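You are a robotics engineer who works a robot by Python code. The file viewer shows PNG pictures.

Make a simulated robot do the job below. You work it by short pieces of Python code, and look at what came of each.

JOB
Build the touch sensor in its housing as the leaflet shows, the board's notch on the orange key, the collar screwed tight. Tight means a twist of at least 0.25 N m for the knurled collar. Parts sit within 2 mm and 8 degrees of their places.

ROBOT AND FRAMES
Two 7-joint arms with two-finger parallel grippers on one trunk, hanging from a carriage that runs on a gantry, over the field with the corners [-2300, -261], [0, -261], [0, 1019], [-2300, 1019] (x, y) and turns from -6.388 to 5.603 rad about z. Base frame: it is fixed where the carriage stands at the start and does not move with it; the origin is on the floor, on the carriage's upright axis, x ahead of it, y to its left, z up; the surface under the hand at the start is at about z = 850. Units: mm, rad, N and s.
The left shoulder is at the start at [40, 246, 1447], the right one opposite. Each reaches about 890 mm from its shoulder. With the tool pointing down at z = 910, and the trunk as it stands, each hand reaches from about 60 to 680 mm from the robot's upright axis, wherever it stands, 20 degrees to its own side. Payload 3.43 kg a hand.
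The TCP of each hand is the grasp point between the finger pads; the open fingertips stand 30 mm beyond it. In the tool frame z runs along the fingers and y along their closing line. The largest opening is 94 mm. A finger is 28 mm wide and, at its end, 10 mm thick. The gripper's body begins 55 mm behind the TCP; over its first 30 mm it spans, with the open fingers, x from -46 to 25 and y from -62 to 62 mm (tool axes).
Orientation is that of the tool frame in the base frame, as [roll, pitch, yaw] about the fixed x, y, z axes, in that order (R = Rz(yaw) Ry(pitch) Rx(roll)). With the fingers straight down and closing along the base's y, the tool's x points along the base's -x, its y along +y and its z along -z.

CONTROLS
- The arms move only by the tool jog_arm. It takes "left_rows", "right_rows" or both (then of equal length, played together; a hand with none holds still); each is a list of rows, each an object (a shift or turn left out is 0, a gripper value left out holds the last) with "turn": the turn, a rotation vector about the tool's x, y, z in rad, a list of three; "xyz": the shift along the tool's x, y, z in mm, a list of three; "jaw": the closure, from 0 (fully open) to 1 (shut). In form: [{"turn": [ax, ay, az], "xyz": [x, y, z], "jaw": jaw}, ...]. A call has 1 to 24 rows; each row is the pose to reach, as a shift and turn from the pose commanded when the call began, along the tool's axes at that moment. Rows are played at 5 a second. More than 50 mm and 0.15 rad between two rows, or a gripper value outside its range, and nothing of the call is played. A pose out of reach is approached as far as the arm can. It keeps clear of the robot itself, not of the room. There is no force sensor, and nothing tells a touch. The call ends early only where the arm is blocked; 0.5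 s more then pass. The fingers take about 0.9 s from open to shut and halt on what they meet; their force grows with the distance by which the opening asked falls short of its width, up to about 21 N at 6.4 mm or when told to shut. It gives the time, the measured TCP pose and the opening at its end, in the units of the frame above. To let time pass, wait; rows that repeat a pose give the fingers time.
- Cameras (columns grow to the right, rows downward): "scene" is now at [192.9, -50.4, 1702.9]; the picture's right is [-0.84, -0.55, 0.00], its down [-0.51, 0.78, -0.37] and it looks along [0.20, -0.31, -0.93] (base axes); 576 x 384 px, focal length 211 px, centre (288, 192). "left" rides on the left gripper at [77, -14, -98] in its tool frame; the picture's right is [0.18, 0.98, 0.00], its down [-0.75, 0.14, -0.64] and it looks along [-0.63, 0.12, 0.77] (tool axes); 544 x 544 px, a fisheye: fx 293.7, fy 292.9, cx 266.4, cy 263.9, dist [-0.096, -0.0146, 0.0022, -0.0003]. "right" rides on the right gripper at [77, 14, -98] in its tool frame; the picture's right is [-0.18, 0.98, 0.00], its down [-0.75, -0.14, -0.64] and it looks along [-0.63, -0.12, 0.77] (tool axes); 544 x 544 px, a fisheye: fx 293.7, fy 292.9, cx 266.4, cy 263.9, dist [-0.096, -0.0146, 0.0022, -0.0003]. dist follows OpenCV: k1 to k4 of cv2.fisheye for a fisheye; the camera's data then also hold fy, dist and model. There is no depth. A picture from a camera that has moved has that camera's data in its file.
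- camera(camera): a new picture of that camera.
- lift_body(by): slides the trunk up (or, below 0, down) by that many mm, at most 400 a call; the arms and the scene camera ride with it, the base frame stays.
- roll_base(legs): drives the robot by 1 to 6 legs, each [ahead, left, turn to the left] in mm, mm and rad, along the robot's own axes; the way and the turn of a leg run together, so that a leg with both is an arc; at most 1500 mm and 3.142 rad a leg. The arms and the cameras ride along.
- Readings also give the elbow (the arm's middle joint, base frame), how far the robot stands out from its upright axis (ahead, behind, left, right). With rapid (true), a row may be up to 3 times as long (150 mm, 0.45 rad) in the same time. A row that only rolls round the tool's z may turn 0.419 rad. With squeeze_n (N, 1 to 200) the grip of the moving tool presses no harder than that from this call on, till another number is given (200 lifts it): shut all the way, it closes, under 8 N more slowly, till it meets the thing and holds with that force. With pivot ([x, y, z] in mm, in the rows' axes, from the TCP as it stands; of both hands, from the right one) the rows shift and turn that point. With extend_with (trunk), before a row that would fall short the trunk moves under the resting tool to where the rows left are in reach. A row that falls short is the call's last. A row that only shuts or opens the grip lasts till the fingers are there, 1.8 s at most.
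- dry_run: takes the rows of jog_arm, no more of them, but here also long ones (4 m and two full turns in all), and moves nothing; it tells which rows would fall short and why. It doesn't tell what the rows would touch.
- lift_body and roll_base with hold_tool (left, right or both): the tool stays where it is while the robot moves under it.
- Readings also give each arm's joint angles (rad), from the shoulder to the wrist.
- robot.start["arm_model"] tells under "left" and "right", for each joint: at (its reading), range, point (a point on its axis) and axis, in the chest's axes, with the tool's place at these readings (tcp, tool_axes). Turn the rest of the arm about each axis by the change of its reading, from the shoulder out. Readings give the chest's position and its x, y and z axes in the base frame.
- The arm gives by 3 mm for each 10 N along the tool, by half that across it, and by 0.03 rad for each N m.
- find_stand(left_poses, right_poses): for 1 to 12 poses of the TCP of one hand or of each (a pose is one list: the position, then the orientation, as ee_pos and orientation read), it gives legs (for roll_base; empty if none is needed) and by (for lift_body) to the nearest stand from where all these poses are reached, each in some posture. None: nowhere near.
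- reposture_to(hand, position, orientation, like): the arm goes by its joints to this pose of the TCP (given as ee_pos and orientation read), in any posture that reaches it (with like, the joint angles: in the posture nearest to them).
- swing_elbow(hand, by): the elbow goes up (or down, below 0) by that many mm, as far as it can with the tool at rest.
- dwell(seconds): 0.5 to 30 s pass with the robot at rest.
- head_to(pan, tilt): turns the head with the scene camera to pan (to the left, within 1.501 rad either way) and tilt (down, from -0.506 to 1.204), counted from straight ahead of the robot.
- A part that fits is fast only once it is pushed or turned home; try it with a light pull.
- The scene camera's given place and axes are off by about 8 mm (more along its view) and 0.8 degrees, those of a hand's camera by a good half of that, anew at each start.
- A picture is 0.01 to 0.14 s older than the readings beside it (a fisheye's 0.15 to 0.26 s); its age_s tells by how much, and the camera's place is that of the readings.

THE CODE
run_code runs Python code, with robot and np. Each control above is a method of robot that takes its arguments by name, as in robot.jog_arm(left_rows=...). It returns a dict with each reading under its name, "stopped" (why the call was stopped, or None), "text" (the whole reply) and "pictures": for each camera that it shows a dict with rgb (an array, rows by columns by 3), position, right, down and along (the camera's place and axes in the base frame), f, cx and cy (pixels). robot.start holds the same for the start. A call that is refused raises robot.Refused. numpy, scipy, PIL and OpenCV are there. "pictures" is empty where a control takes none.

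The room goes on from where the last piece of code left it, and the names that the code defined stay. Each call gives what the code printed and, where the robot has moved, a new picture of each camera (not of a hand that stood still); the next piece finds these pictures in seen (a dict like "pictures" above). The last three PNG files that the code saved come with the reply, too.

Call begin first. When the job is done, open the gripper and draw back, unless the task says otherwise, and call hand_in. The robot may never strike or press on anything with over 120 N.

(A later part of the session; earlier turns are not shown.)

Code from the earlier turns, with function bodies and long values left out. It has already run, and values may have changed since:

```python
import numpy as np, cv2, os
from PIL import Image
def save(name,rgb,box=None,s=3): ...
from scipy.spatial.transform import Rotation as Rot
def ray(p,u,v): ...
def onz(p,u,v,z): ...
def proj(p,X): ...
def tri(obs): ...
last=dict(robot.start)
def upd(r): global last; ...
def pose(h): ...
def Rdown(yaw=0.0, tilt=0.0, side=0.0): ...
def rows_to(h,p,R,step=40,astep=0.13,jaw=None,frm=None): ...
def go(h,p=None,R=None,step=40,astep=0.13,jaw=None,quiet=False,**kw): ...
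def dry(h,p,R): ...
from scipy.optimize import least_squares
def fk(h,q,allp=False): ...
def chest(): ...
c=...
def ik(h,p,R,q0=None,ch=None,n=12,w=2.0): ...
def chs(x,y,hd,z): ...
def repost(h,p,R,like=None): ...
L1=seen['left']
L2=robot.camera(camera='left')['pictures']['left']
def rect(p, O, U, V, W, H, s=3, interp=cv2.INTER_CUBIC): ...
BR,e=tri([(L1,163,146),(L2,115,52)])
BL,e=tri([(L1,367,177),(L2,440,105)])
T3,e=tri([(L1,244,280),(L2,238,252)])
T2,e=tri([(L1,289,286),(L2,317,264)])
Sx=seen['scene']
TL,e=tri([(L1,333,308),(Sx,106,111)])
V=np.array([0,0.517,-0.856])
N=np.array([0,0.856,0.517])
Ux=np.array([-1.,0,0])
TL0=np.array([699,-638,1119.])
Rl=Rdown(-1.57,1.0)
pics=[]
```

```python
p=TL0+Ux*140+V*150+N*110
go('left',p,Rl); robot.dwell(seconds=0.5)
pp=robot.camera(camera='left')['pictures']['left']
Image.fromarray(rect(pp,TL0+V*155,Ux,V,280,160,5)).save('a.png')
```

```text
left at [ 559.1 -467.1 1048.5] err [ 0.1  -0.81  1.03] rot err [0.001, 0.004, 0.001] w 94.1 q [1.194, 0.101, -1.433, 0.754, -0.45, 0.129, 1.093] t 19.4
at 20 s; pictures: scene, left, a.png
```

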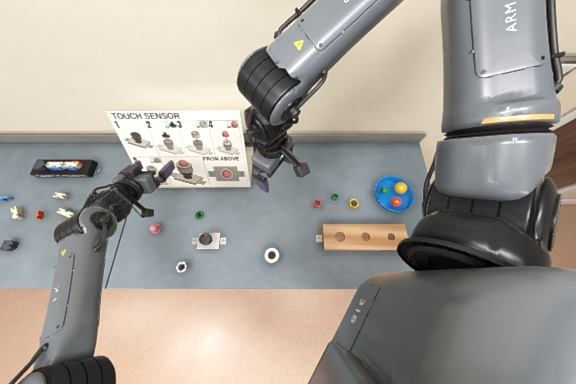

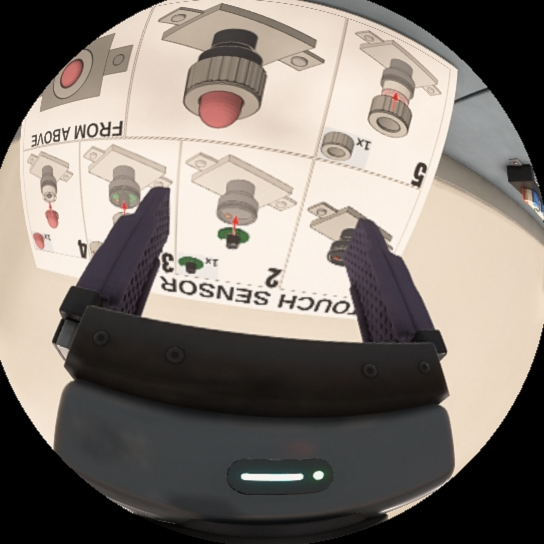

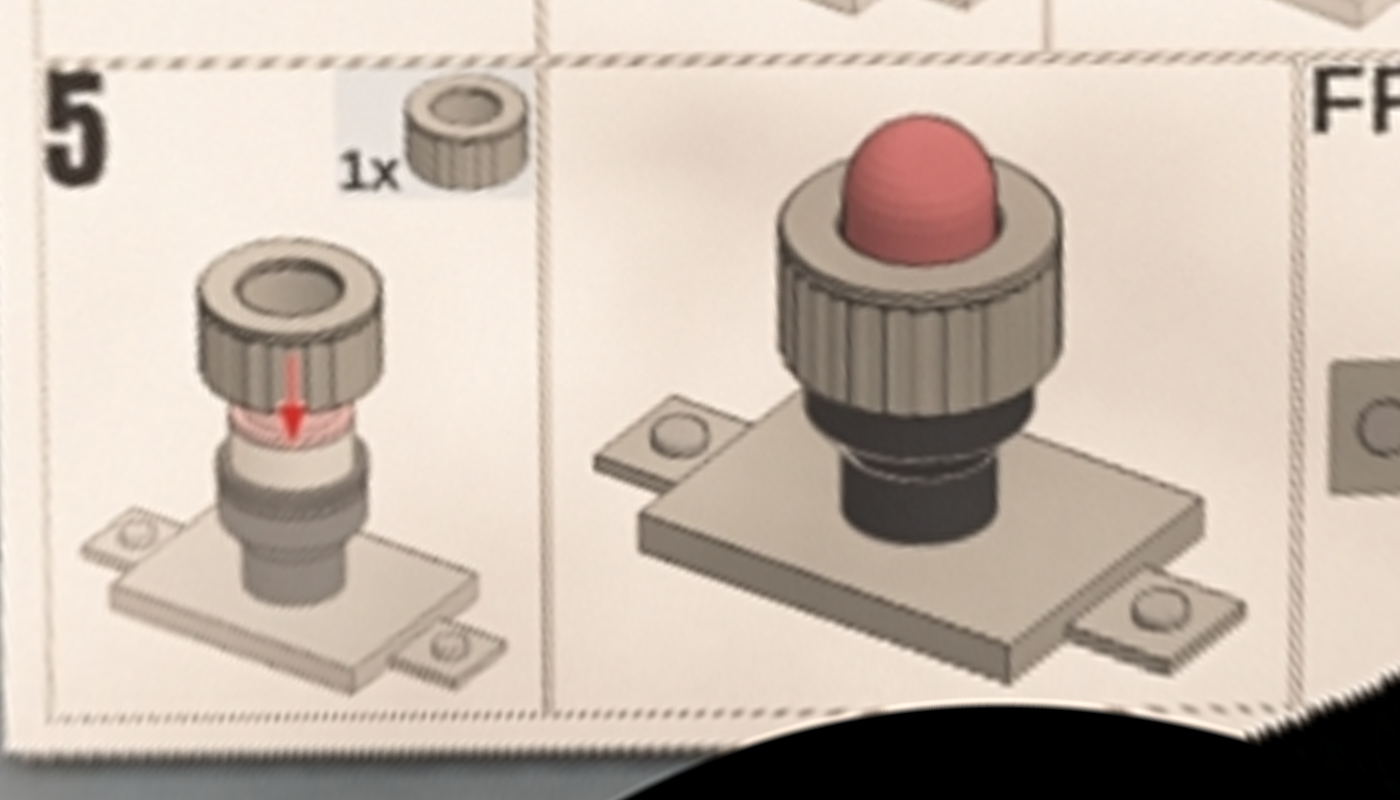

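```python
go('left',[480,-280,1100],Rdown(-1.57,0.3))
parts=dict(housing=[416,-273,950],board=[465,-368,890],collar=[187,-220,890],ring=[492,-183,890],gel=[610,-316,890])
for hd,y,z in [(-0.9,0,1330),(-1.1,0,1330),(-1.1,0,1390),(-1.3,0,1390)]:
    print(hd,y,z)
    for n,p in parts.items():
        o=ik('left',p,Rdown(-2.2),q0=[1.57,0.07,-2.01,1.35,-1.14,0.1,1.0],ch=chs(0,y,hd,z),n=1)
        print('  ',n,[(round(a,2),b,c) for a,b,c in o])
```

```text
left at [ 478.4 -279.9 1100.4] err [-1.6  0.1  0.4] rot err [-0.004, -0.002, 0.005] w 94.1 q [1.456, 0.387, -1.482, 1.497, -1.306, -0.147, 1.665] t 22.1
-0.9 0 1330
   housing [(0.35, array([ 1.65,  0.49, -2.06,  1.72, -1.12,  0.01,  1.48]), array([ 518.21,  -37.49, 1341.41]))]
   board [(0.33, array([ 1.44,  0.23, -1.97,  1.05, -1.13,  0.1 ,  1.13]), array([ 463.53, -106.87, 1274.38]))]
   collar [(0.34, array([ 1.47,  0.1 , -2.07,  1.96, -1.13, -0.28,  2.09]), array([ 430.98, -138.59, 1279.73]))]
   ring [(0.34, array([ 1.43,  0.81, -1.93,  1.72, -1.12, -0.16,  1.16]), array([ 549.98,   65.41, 1283.09]))]
   gel [(0.32, array([ 1.4 ,  0.33, -1.97,  0.71, -1.14,  0.23,  0.73]), array([ 484.  ,  -79.29, 1263.23]))]
-1.1 0 1330
   housing [(0.31, array([ 1.64,  0.8 , -2.04,  1.91, -1.16, -0.09,  1.55]), array([ 552.63,  -52.36, 1333.91]))]
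   board [(0.35, array([ 1.45,  0.57, -1.95,  1.34, -1.12, -0.  ,  1.26]), array([ 514.02, -116.41, 1282.06]))]
   collar [(0.34, array([ 1.46,  0.27, -2.09,  2.09, -1.13, -0.36,  2.24]), array([ 444.41, -188.85, 1276.89]))]
   ring [(0.32, array([ 1.3 ,  1.13, -1.81,  1.89, -1.14, -0.25,  1.19]), array([ 573.41,   61.9 , 1277.36]))]
   gel [(0.34, array([ 1.41,  0.75, -1.89,  1.1 , -1.13,  0.08,  0.86]), array([ 542.56,  -64.86, 1276.25]))]
-1.1 0 1390
   housing [(0.34, array([ 1.43,  0.78, -1.95,  1.79, -1.12, -0.2 ,  1.45]), array([ 548.18,  -54.48, 1342.59]))]
   board [(0.38, array([ 1.27,  0.53, -1.83,  1.17, -1.09, -0.08,  1.13]), array([ 498.21, -118.9 , 1290.85]))]
   collar [(0.33, array([ 1.24,  0.31, -2.03,  1.93, -1.14, -0.49,  2.05]), array([ 445.85, -164.2 , 1268.87]))]
   ring [(0.41, array([ 1.07,  1.07, -1.67,  1.74, -1.06, -0.32,  1.08]), array([ 563.7 ,   56.54, 1295.03]))]
   gel [(0.38, array([ 1.23,  0.67, -1.77,  0.91, -1.08,  0.03,  0.75]), array([ 523.67,  -78.08, 1289.22]))]
-1.3 0 1390
   housing [(0.32, array([ 1.32,  1.09, -1.84,  1.95, -1.15, -0.29,  1.48]), array([ 570.79,  -65.27, 1335.68]))]
   board [(0.39, array([ 1.2 ,  0.85, -1.76,  1.41, -1.07, -0.16,  1.21]), array([ 534.81, -129.38, 1295.61]))]
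   collar [(0.32, array([ 1.18,  0.5 , -2.01,  2.04, -1.14, -0.58,  2.16]), array([ 456.94, -207.63, 1260.08]))]
   ring [(0.48, array([ 0.69,  1.34, -1.37,  1.88, -0.98, -0.36,  1.08]), array([ 578.57,   42.38, 1311.16]))]
   gel [(0.42, array([ 1.12,  1.02, -1.66,  1.18, -1.05, -0.04,  0.83]), array([ 559.8 ,  -74.64, 1299.96]))]
at 22 s; pictures: scene, left
```

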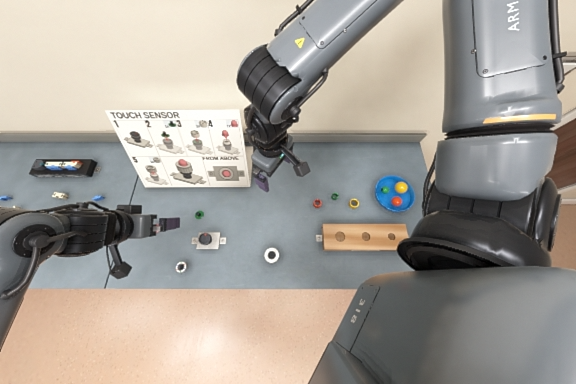

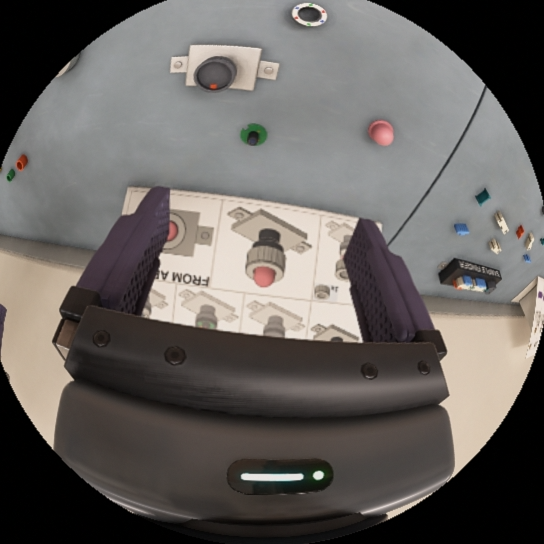

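```python
r=upd(robot.roll_base(legs=[[0,0,-0.5]],hold_tool='left'))
r=upd(robot.lift_body(by=-30))
print(r['text'])
CMD={h:pose(h) for h in('left','right')}
dry('left',[430,-300,1000],Rdown(-1.57))
```

```text
time_s: 27.6
left_ee_pos: [479.3, -279.3, 1070.1]
left_orientation: [3.138, 0.301, 1.568]
left_width: 94.1
left_joint angles: [1.382, 1.145, -1.445, 2.03, -1.279, -0.206, 1.927]
left_elbow: [574.4, 67.7, 1331.6]
right_ee_pos: [-51.8, -443.5, 1114.2]
right_orientation: [-3.141, 0.0, 2.052]
right_width: 93.9
right_joint angles: [-0.794, 2.377, 0.677, 2.304, -1.004, 0.209, 2.923]
right_elbow: [-304.1, -429.2, 1522.3]
trunk travel left (down, up): [-510.0, 271.0]
robot x, y, heading: [1.4, -1.3, -1.096]
stands out: [515.0, 94.0, 615.0, 548.0]
chest position: [0.7, -0.5, 1358.5]
chest axes: [[0.4617, -0.887, 0.0], [0.887, 0.4617, 0.0], [0.0, 0.0, 1.0]]
head pan, tilt: [-0.99, 1.192]
every row is in reach
at 28 s; pictures: scene, right, left
```

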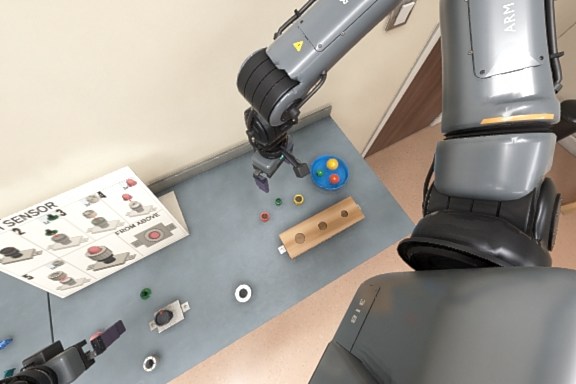

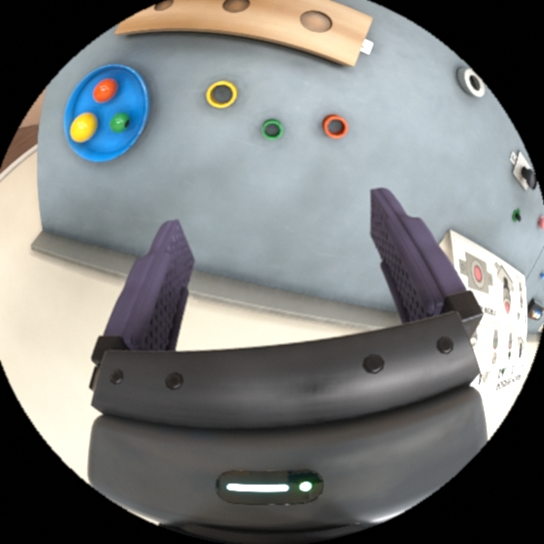

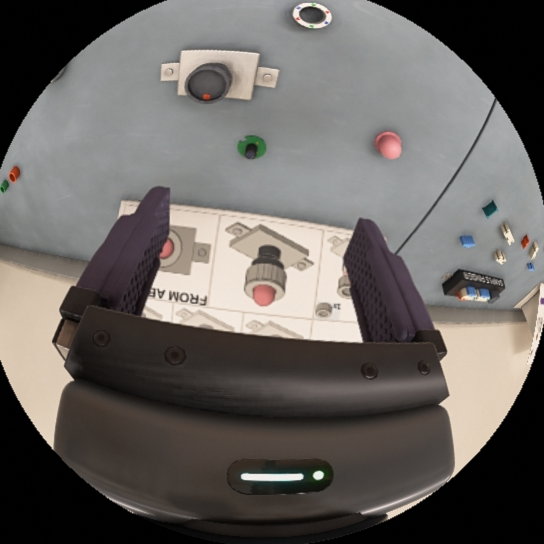

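```python
robot.head_to(pan=0.35,tilt=1.15)
def snap(h,wait=0.5):
    if wait: upd(robot.dwell(seconds=wait))
    r=upd(robot.camera(camera=h)); p=dict(r['pictures'][h])
    if h!='scene':
        p['tcp'],p['R']=pose(h); p['hand']=h; p['w']=r[h+'_width']
    return p
CAL=[]
for yaw,z,off in [(-1.57,975,0),(-2.6,975,0),(-3.6,975,0),(-4.7,975,0),(-5.7,975,0)]:
    go('left',[416,-273,z],Rdown(yaw),astep=0.14)
    CAL.append(snap('left'))
def mosaic(ims,cols,name):
    h=max(i.shape[0] for i in ims); w=max(i.shape[1] for i in ims); rows=(len(ims)+cols-1)//cols
    M=np.zeros((rows*h,cols*w,3),np.uint8)
    for k,i in enumerate(ims): M[k//cols*h:k//cols*h+i.shape[0],k%cols*w:k%cols*w+i.shape[1]]=i
    Image.fromarray(M).save(name)
mosaic([c['rgb'][:360] for c in CAL],3,'a.png')
c=CAL[0]; print(c['R'].inv().apply(c['position']-c['tcp']),[c['R'].inv().apply(c[k]).round(4).tolist() for k in('right','down','along')])
```

```text
left at [ 415.1 -271.3  975.7] err [-0.9  1.7  0.7] rot err [-0.002, 0.005, -0.004] w 94.1 q [1.485, 0.822, -1.843, 1.876, -1.262, -0.154, 2.128] t 31.2
Traceback (most recent call last):
  File "code15", line 12, in <module>
    CAL.append(snap('left'))
               ~~~~^^^^^^^^
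  File "code15", line 7, in snap
    p['tcp'],p['R']=pose(h); p['hand']=h; p['w']=r[h+'_width']
                    ~~~~^^^
  File "code3", line 9, in pose
    return np.array(last[h+'_ee_pos'],float), Rot.from_euler('xyz',last[h+'_orientation'])
                    ~~~~^^^^^^^^^^^^^
KeyError: 'left_ee_pos'
at 32 s; pictures: scene, left
```

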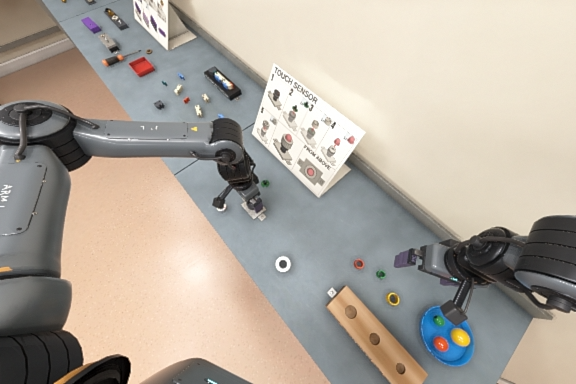

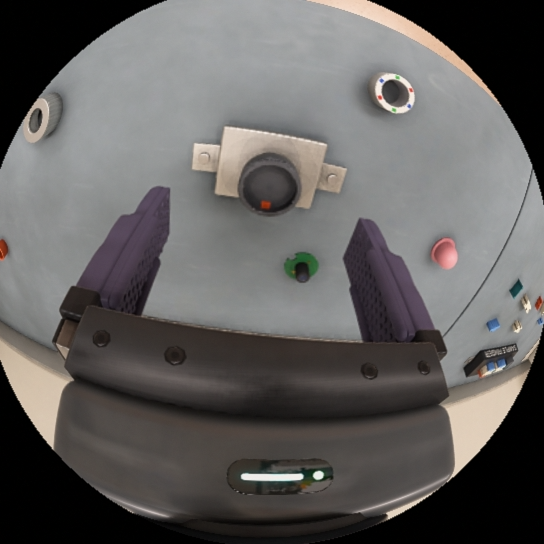

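```python
def snap(h,wait=0.5):
    upd(robot.dwell(seconds=wait))
    r=robot.camera(camera=h); p=dict(r['pictures'][h])
    if h!='scene':
        p['tcp'],p['R']=pose(h); p['hand']=h; p['w']=last[h+'_width']
    return p
CAL=[]
for yaw,z,off in [(-1.57,975,0),(-2.6,975,0),(-3.6,975,0),(-4.7,975,0),(-5.7,975,0)]:
    go('left',[416,-273,z],Rdown(yaw),astep=0.14)
    CAL.append(snap('left'))
def mosaic(ims,cols,name):
    h=max(i.shape[0] for i in ims); w=max(i.shape[1] for i in ims); rows=(len(ims)+cols-1)//cols
    M=np.zeros((rows*h,cols*w,3),np.uint8)
    for k,i in enumerate(ims): M[k//cols*h:k//cols*h+i.shape[0],k%cols*w:k%cols*w+i.shape[1]]=i
    Image.fromarray(M).save(name)
mosaic([c['rgb'][:360] for c in CAL],3,'a.png')
for c in CAL: print(c['tcp'],c['R'].inv().apply(c['position']-c['tcp']),[c['R'].inv().apply(c[k]).round(4).tolist() for k in('right','down','along')])
```

```text
left at [ 416.4 -272.9  974.7] err [ 0.4  0.1 -0.3] rot err [-0.002, 0.005, -0.003] w 94.1 q [1.485, 0.822, -1.841, 1.873, -1.262, -0.152, 2.124] t 32.6
left at [ 416.6 -274.   976.3] err [ 0.6 -1.   1.3] rot err [-0.002, 0.0, -0.001] w 94.1 q [1.578, 0.806, -1.946, 1.892, -1.215, -0.11, 1.126] t 35.1
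left at [ 416.1 -274.3  974.1] err [ 0.1 -1.3 -0.9] rot err [-0.001, 0.0, -0.003] w 94.1 q [1.627, 0.78, -2.04, 1.885, -1.148, -0.091, 0.136] t 37.7
left at [ 415.7 -274.5  974.5] err [-0.3 -1.5 -0.5] rot err [0.004, -0.002, -0.003] w 94.1 q [1.738, 0.735, -2.187, 1.904, -1.058, -0.04, -0.92] t 40.2
left at [ 417.8 -273.1  975.7] err [ 1.8 -0.1  0.7] rot err [-0.002, 0.001, 0.0] w 94.1 q [1.73, 0.75, -2.164, 1.911, -1.075, -0.047, -1.925] t 42.7
[ 416.3 -273.   974.8] [ 77.38 -15.39 -98.89] [[0.1861, 0.9825, 0.0], [-0.7516, 0.1423, -0.6441], [-0.6328, 0.1199, 0.765]]
[ 416.5 -273.9  976.2] [ 77.27 -15.54 -96.92] [[0.1833, 0.983, -0.0011], [-0.7533, 0.1396, -0.6428], [-0.6316, 0.1186, 0.7661]]
[ 416.2 -274.4  974.2] [ 76.5  -15.77 -99.61] [[0.1843, 0.9829, -0.0002], [-0.7537, 0.1413, -0.6418], [-0.6308, 0.1184, 0.7668]]
[ 416.8 -272.8  975. ] [ 76.97 -13.95 -99.  ] [[0.1853, 0.9827, -0.0009], [-0.7541, 0.1416, -0.6413], [-0.6301, 0.1195, 0.7673]]
[ 418.  -273.3  975.3] [ 77.09 -13.54 -98.48] [[0.1839, 0.9829, 0.0], [-0.7544, 0.1413, -0.641], [-0.6301, 0.1179, 0.7675]]
at 43 s; pictures: scene, left, a.png
```

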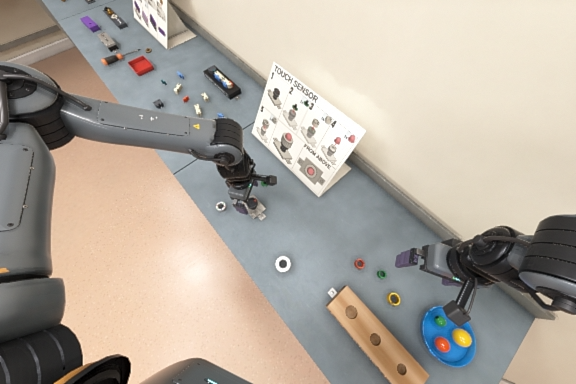

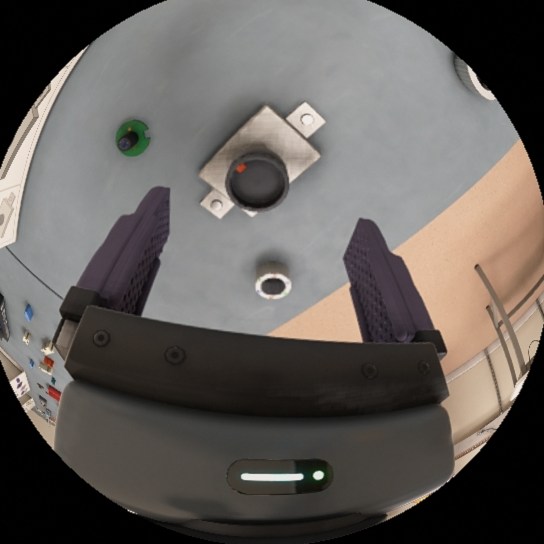

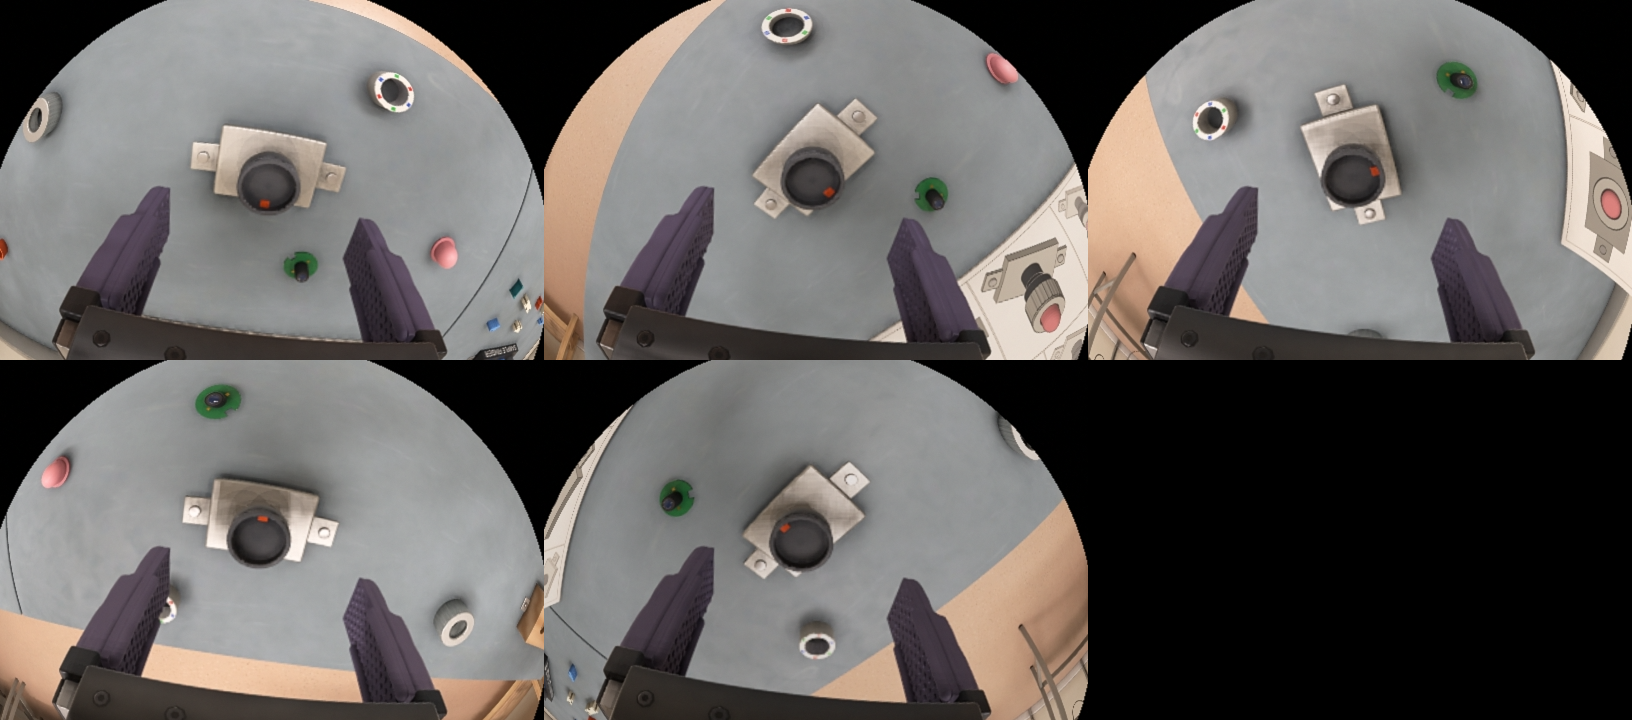

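```python
for p,yaw,t in [([480,-200,960],-5.7,0),([490,-190,960],-4.2,0),([490,-190,940],-2.8,0),([460,-250,1000],-1.57,0.35),([440,-300,1040],-1.57,0),([465,-368,935],-1.57,0),([465,-360,935],-2.8,0),([440,-270,990],-2.8,0.4)]:
    if CMD['left'][0][2]<955: go('left',CMD['left'][0]*[1,1,0]+[0,0,975],quiet=True)
    if p[2]<955: go('left',[p[0],p[1],975],Rdown(yaw,t),astep=0.14,quiet=True)
    go('left',p,Rdown(yaw,t),astep=0.14)
    CAL.append(snap('left'))
mosaic([c['rgb'][:360] for c in CAL[5:]],3,'a.png')
```

```text
left at [ 482.  -201.   960.9] err [ 2.  -1.   0.9] rot err [-0.003, 0.0, 0.001] w 94.1 q [1.707, 1.035, -2.182, 1.967, -1.082, -0.12, -2.155] t 44.2
left at [ 490.2 -190.3  958.9] err [ 0.2 -0.3 -1.1] rot err [-0.0, 0.001, 0.006] w 94.1 q [1.573, 1.103, -2.018, 1.95, -1.152, -0.159, -0.719] t 47.3
left at [ 491.8 -189.4  939.1] err [ 1.8  0.6 -0.9] rot err [0.0, 0.001, -0.002] w 94.1 q [1.463, 1.098, -1.943, 1.909, -1.14, -0.197, 0.639] t 50.7
left at [ 461.7 -250.  1001.1] err [1.7 0.  1.1] rot err [-0.0, 0.005, 0.004] w 94.1 q [1.375, 1.218, -1.728, 2.098, -0.962, -0.337, 1.855] t 54.4
left at [ 441.8 -300.9 1038.2] err [ 1.8 -0.9 -1.8] rot err [-0.0, 0.001, 0.003] w 94.1 q [1.566, 0.81, -1.758, 1.799, -1.388, -0.045, 2.079] t 56.0
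left at [ 465.1 -368.2  936.1] err [ 0.1 -0.2  1.1] rot err [0.002, -0.001, 0.002] w 94.1 q [1.482, 0.56, -1.976, 1.349, -1.112, 0.023, 1.902] t 58.4
left at [ 466.1 -361.8  935.7] err [ 1.1 -1.8  0.7] rot err [-0.002, -0.001, 0.004] w 94.1 q [1.581, 0.541, -2.159, 1.407, -0.995, 0.098, 0.757] t 62.6
left at [ 441.7 -270.7  988. ] err [ 1.7 -0.7 -2. ] rot err [-0.002, -0.003, 0.005] w 94.1 q [1.656, 0.998, -2.11, 1.801, -0.86, 0.257, 0.665] t 65.5
at 66 s; pictures: scene, left, a.png
```

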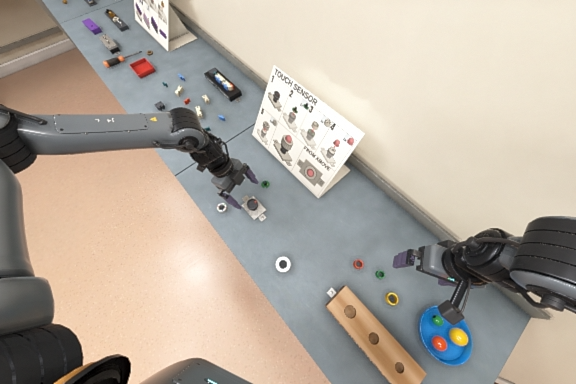

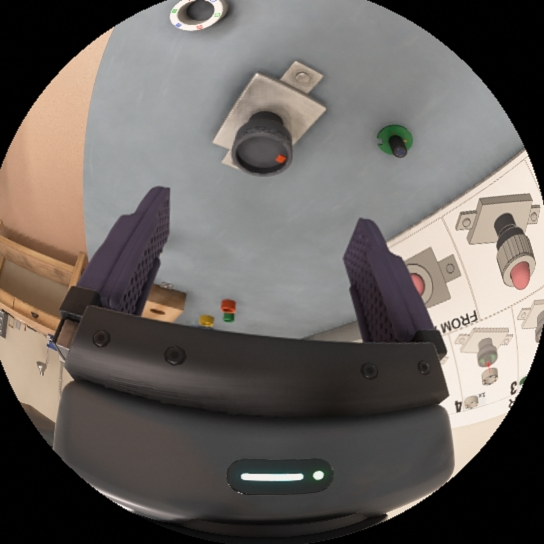

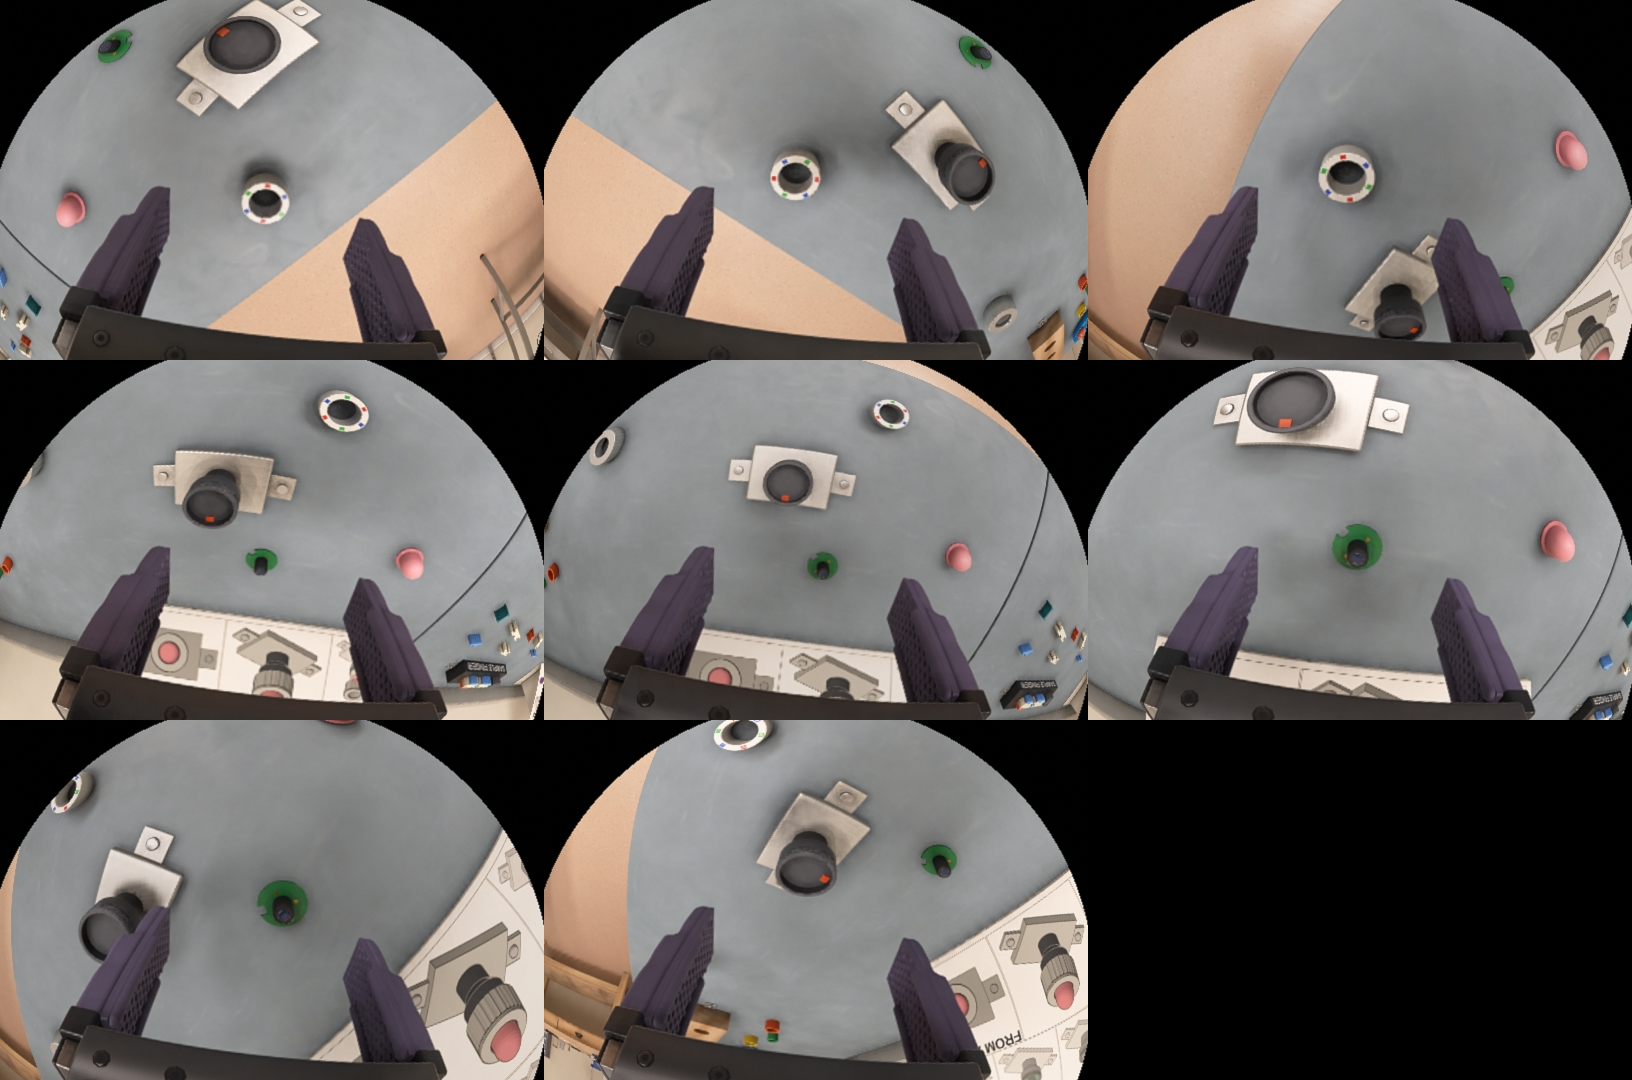

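```python
def blob(p,uv,col,rad=9):
    u,v=int(round(uv[0])),int(round(uv[1]))
    if not(rad<u<544-rad and rad<v<544-rad): return None
    a=p['rgb'][v-rad:v+rad+1,u-rad:u+rad+1].astype(float); r,g,b=a[...,0],a[...,1],a[...,2]
    s={'r':r-np.maximum(g,b)-25,'g':g-r-5,'b':b-r-10,'k':r-b-30}[col]
    if s.max()<12: return None
    m=(s>s.max()*0.35).astype(np.uint8); n,lab=cv2.connectedComponents(m)
    k=lab[np.unravel_index(s.argmax(),s.shape)]; w=(lab==k)*s
    yy,xx=np.mgrid[-rad:rad+1,-rad:rad+1]
    return np.array([u+(w*xx).sum()/w.sum(),v+(w*yy).sum()/w.sum()])
K0,e=tri([(CAL[0],264,204),(CAL[1],285,192),(CAL[2],287,171),(CAL[3],263,159),(CAL[4],241,168)]); print(K0,e)
Rg,e=tri([(CAL[5],265,203),(CAL[6],252,178),(CAL[7],259,178),(CAL[0],393,93),(CAL[2],124,121)]); print(Rg,e)
def top(p,c,z,half=25,s=10):
    return rect(p,[c[0]-half,c[1]+half,z],[1,0,0],[0,-1,0],2*half,2*half,s)
mosaic([top(c,Rg,Rg[2],25,7) for c in CAL],5,'a.png')
mosaic([top(c,[416,-273],K0[2],65,3) for c in CAL],4,'b.png')
```

```text
[ 419.81 -289.25  895.52] [3.26, 2.03, 1.28, 2.08, 3.04]
[ 495.04 -183.92  870.7 ] [2.5, 1.88, 1.68, 2.64, 1.52]
at 66 s; pictures: a.png, b.png
```

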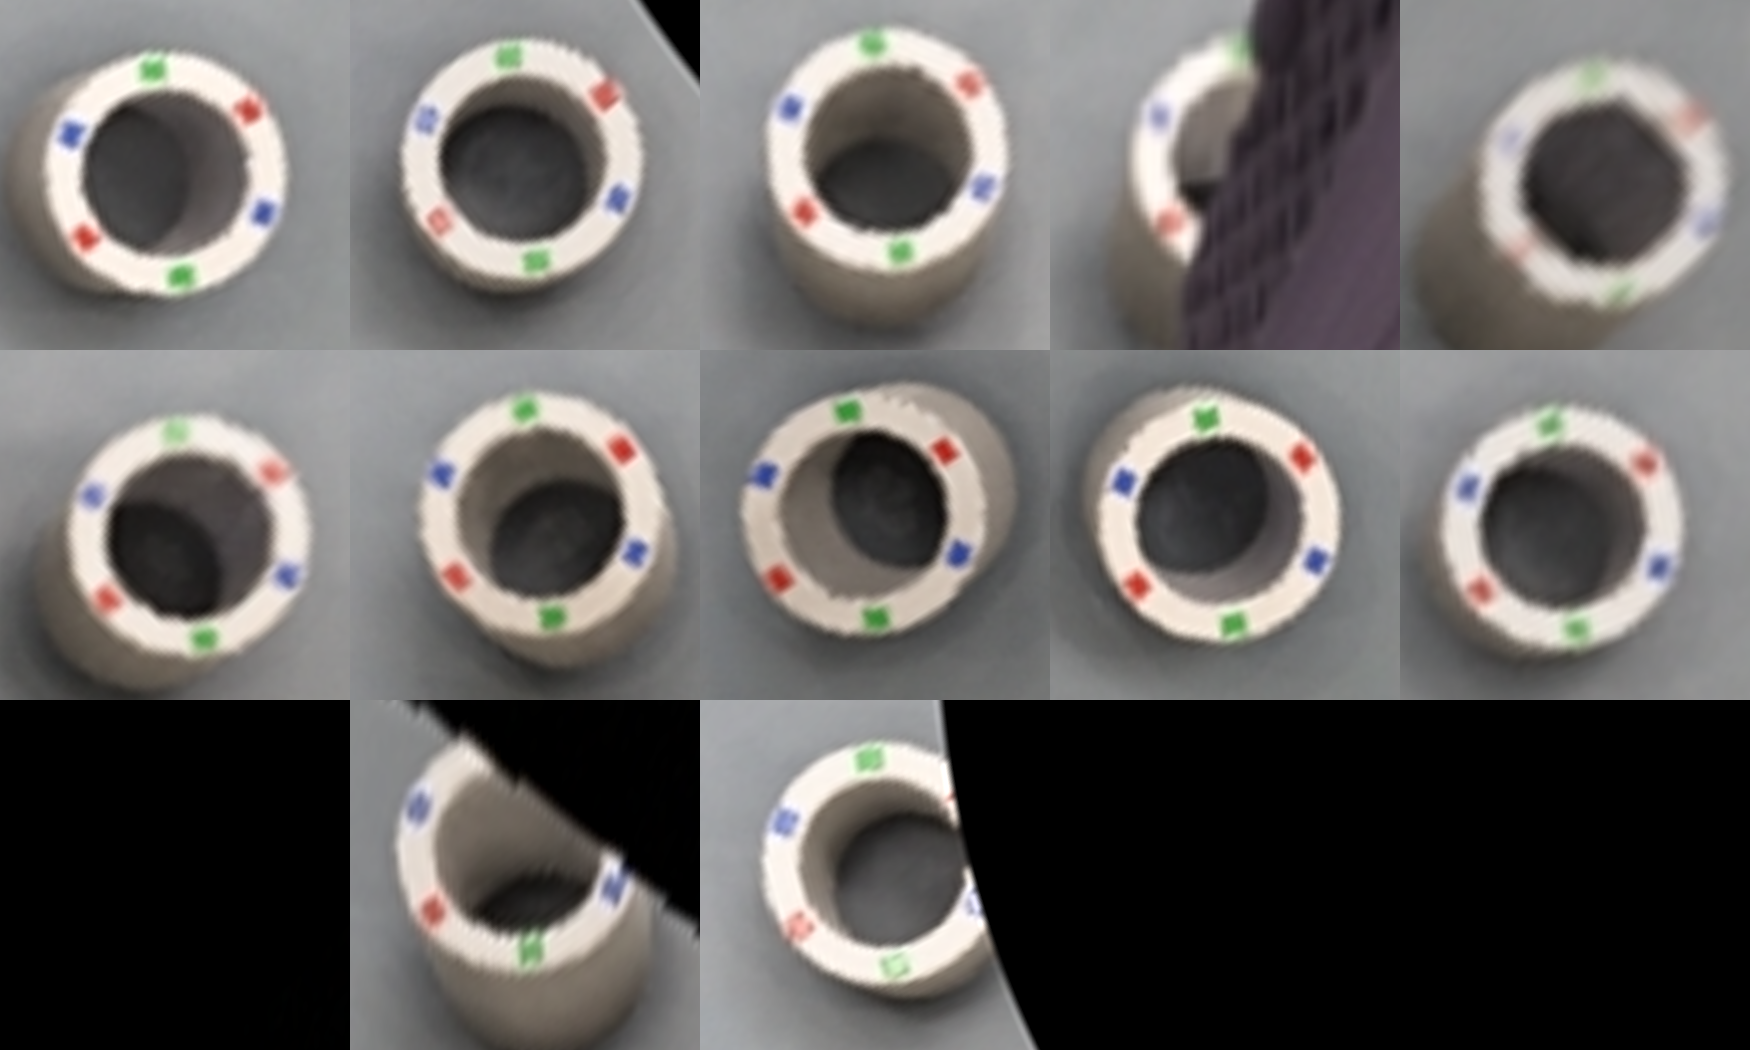

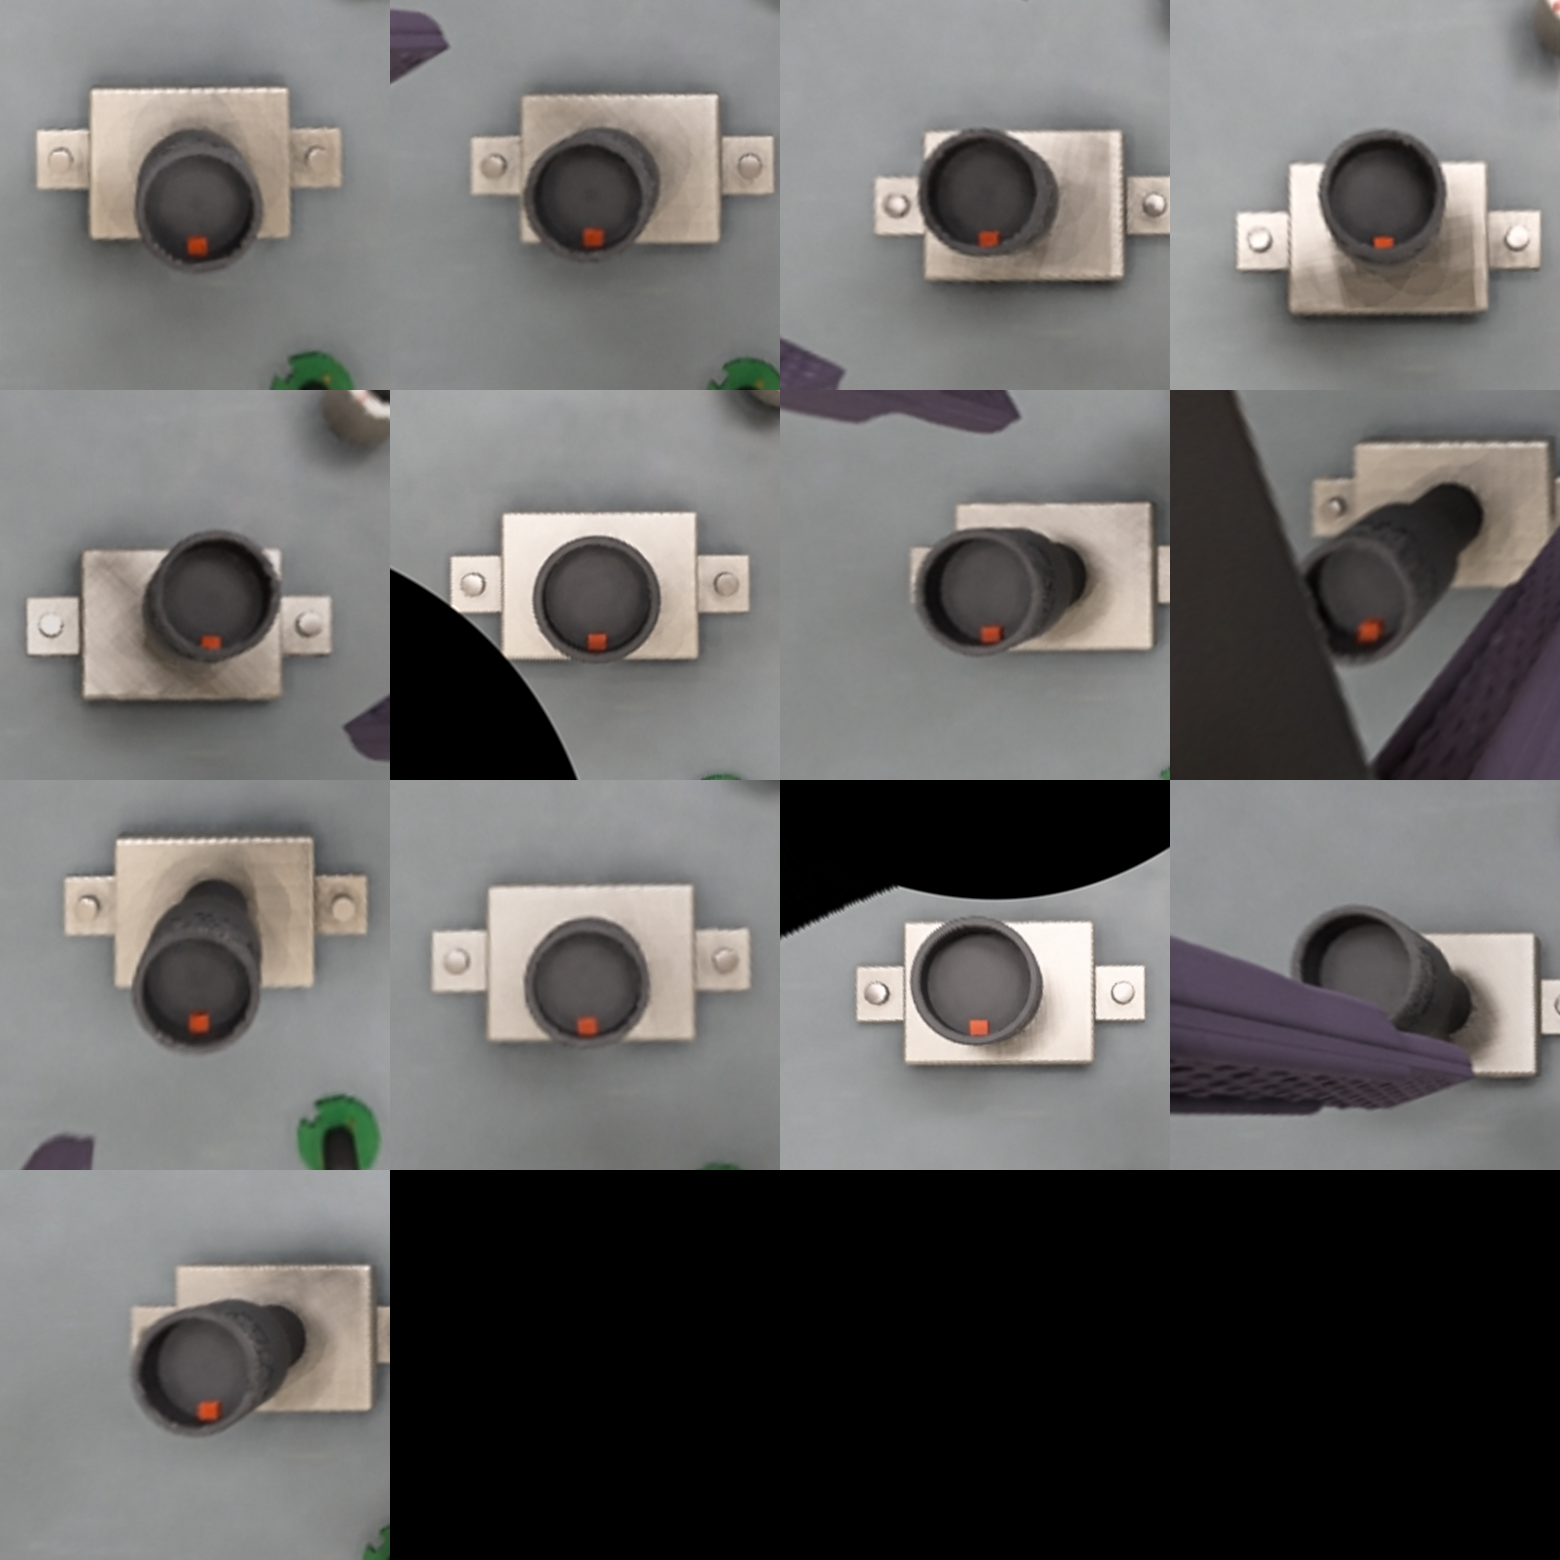

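```python
OBS=[]  # (view, name, u, v)
def mos2px(k,x,y,c,z,half,s,cols):
    T=int(2*half*s); x-=k%cols*T; y-=k//cols*T
    return proj(CAL[k],[c[0]-half+(x+.5)/s,c[1]+half-(y+.5)/s,z])
man={0:[(61,158),(316,157),(197,246)],1:[(494,166),(749,166),(594,238)],2:[(897,205),(1154,204),(989,239)],3:[(1259,240),(1518,238),None],4:[(51,625),(309,624),None],5:[(473,583),(726,583),(597,641)],6:[None,None,(991,633)],7:[(1336,507),None,(1370,630)],8:[(88,907),(342,907),(199,1022)],9:[(456,961),(725,961),(587,1026)],10:[(876,993),(1123,992),(978,1027)],12:[None,None,(208,1410)]}
for k,v in man.items():
    for n,q in zip(('sL','sR','key'),v):
        if q: OBS.append((k,n,*mos2px(k,q[0],q[1],[416,-273],K0[2],65,3,4)))
from scipy import ndimage as ndi
for k in [0,1,2,4,5,6,7,8,9]:
    t=top(CAL[k],Rg,Rg[2],25,7).astype(float); r,g,b=t[...,0],t[...,1],t[...,2]
    for cn,s in dict(r=r-(g+b)/2-15,g=g-(r+b)/2,b=b-(r+g)/2+8).items():
        s=ndi.gaussian_filter(s,2)
        for half,(sl) in dict(a=np.s_[:175],b=np.s_[175:]).items():
            ss=np.zeros_like(s); ss[sl]=s[sl]
            if cn=='b':
                ss=np.zeros_like(s)
                if half=='a': ss[:,:175]=s[:,:175]
                else: ss[:,175:]=s[:,175:]
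            lab,n=ndi.label(ss>ss.max()*.5); w=(lab==lab[np.unravel_index(ss.argmax(),ss.shape)])*ss
            y,x=ndi.center_of_mass(w)
            OBS.append((k,cn+half,*proj(CAL[k],[Rg[0]-25+(x+.5)/7,Rg[1]+25-(y+.5)/7,Rg[2]])))
names=sorted({o[1] for o in OBS})
X0=np.array([tri([(CAL[k],u,v) for k,n,u,v in OBS if n==nm])[0] for nm in names])
NOM={'left':(np.array([77,-14,-98.]),np.array([[0.1843,0.9829,0],[-0.7537,0.1413,-0.6418],[-0.6308,0.1184,0.7668]]).T),
     'right':(np.array([77,14,-98.]),np.array([[-0.1843,0.9829,0],[-0.7537,-0.1413,-0.6418],[-0.6308,-0.1184,0.7668]]).T)}
def fixcam(p,m,mode='cam',dl=None):
    q=dict(p); t0,C0=NOM[p['hand']]
    if mode=='cam':
        C=np.stack([p['right'],p['down'],p['along']],1); Rt=C@C0.T; tc=p['position']-Rt@t0
    elif mode=='tcp':
        Rt=p['R'].as_matrix(); tc=p['tcp']
    else:
        C=np.stack([p['right'],p['down'],p['along']],1); Ra=Rot.from_matrix(C@C0.T); Rt=Rot.concatenate([Ra,p['R']]).mean().as_matrix(); tc=(p['position']-Rt@t0+p['tcp'])/2
    if dl is not None: tc=tc+dl[:3]; Rt=Rot.from_rotvec(dl[3:]).as_matrix()@Rt
    C=Rt@Rot.from_rotvec(m[3:6]).as_matrix()@C0
    q['position']=tc+Rt@(t0+m[:3]); q['right'],q['down'],q['along']=C.T; q['tcp2']=tc; q['R2']=Rot.from_matrix(Rt)
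    return q
for mode in('cam','tcp','avg'):
    def f(x):
        cams=[fixcam(c,x[:6],mode) for c in CAL]; X=x[6:].reshape(-1,3)
        return np.r_[np.concatenate([proj(cams[k],X[names.index(n)])-(u,v) for k,n,u,v in OBS]),x[:3]/10,x[3:6]/0.02]
    r=least_squares(f,np.r_[np.zeros(6),X0.ravel()],loss='soft_l1')
    print(mode,'rms',np.sqrt(np.mean(r.fun[:-6]**2)),r.x[:3],np.degrees(r.x[3:6])); print(dict(zip(names,r.x[6:].reshape(-1,3).round(1).tolist())))
```

```text
cam rms 0.475312739749853 [-0.28  1.07  3.59] [-0.33  0.03 -0.32]
{'ba': [481.5, -178.7, 870.2], 'bb': [508.8, -189.6, 870.2], 'ga': [493.1, -169.7, 870.1], 'gb': [497.2, -198.7, 870.0], 'key': [419.5, -290.5, 892.0], 'ra': [506.7, -175.2, 870.0], 'rb': [483.6, -193.2, 869.9], 'sL': [367.8, -275.6, 854.5], 'sR': [471.4, -274.7, 855.0]}
tcp rms 0.6851421053399749 [-0.35  3.34  0.92] [ 0.27  0.09 -0.01]
{'ba': [482.7, -178.8, 870.8], 'bb': [510.0, -190.0, 870.7], 'ga': [494.4, -169.8, 870.6], 'gb': [498.4, -199.0, 870.6], 'key': [420.0, -290.8, 893.0], 'ra': [508.0, -175.4, 870.5], 'rb': [484.7, -193.5, 870.5], 'sL': [368.1, -275.8, 855.9], 'sR': [471.9, -275.4, 857.3]}
avg rms 0.43924798274712107 [-0.38  2.24  2.08] [-0.01  0.07 -0.16]
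{'ba': [482.1, -178.7, 870.6], 'bb': [509.4, -189.8, 870.5], 'ga': [493.8, -169.7, 870.4], 'gb': [497.8, -198.8, 870.4], 'key': [419.7, -290.6, 892.5], 'ra': [507.4, -175.3, 870.3], 'rb': [484.1, -193.3, 870.3], 'sL': [367.9, -275.6, 855.2], 'sR': [471.6, -275.1, 856.2]}
at 66 s; pictures: none, as the robot has not moved
```

```python
nv=len(CAL)
def f(x):
    D=x[6:6+6*nv].reshape(nv,6); cams=[fixcam(c,x[:6],'avg',d) for c,d in zip(CAL,D)]; X=x[6+6*nv:].reshape(-1,3)
    return np.r_[np.concatenate([proj(cams[k],X[names.index(n)])-(u,v) for k,n,u,v in OBS])/0.3,x[:3]/4,x[3:6]/0.008,(D/[.5,.5,.5,.0015,.0015,.0015]).ravel()]
r=least_squares(f,np.r_[np.zeros(6+6*nv),X0.ravel()],loss='soft_l1',x_scale='jac')
MOUNT={'left':r.x[:6].copy()}; D=r.x[6:6+6*nv].reshape(nv,6); FX=dict(zip(names,r.x[6+6*nv:].reshape(-1,3)))
print(np.sqrt(np.mean(r.fun[:2*len(OBS)]**2))*.3,r.x[:3],np.degrees(r.x[3:6])); print(FX); print(D[:,:3].std(0))
cov=np.linalg.inv(r.jac.T@r.jac); print('sd',np.sqrt(np.diag(cov))[:3],np.degrees(np.sqrt(np.diag(cov))[3:6]))
CC=[fixcam(c,MOUNT['left'],'avg',d) for c,d in zip(CAL,D)]
for c in CC: print(c['tcp2'])
mosaic([top(CC[k],[419.7,-275.3],897,25,10) for k in (0,1,2,3,4,5,6,8,10)],3,'a.png')
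mosaic([top(CC[k],[465,-368],853,25,10) for k in (0,1,2,3,4,8,10,11,12)],3,'b.png')
```

```text
0.15369368694981653 [-0.33  1.83  2.97] [-0.15  0.07 -0.12]
{'ba': array([ 482.24, -178.81,  870.02]), 'bb': array([ 509.5 , -189.91,  869.96]), 'ga': array([ 493.88, -169.8 ,  869.85]), 'gb': array([ 497.88, -198.92,  869.8 ]), 'key': array([ 420.02, -290.4 ,  892.31]), 'ra': array([ 507.44, -175.38,  869.75]), 'rb': array([ 484.23, -193.37,  869.74]), 'sL': array([ 367.96, -275.58,  854.22]), 'sR': array([ 471.72, -275.11,  855.04])}
[0.22 0.28 0.45]
sd [0.45 0.47 1.42] [0.11 0.11 0.18]
[ 415.75 -273.43  975.52]
[ 416.09 -273.04  975.93]
[ 416.87 -273.11  975.26]
[ 416.62 -273.16  974.86]
[ 417.33 -272.83  975.28]
[ 481.42 -200.58  961.41]
[ 490.64 -190.03  959.73]
[ 490.55 -190.07  939.58]
[ 461.29 -249.6  1000.48]
[ 440.8  -301.02 1038.77]
[ 465.12 -367.87  935.18]
[ 465.66 -360.73  936.03]
[ 441.8  -271.23  989.09]
at 66 s; pictures: a.png, b.png
```

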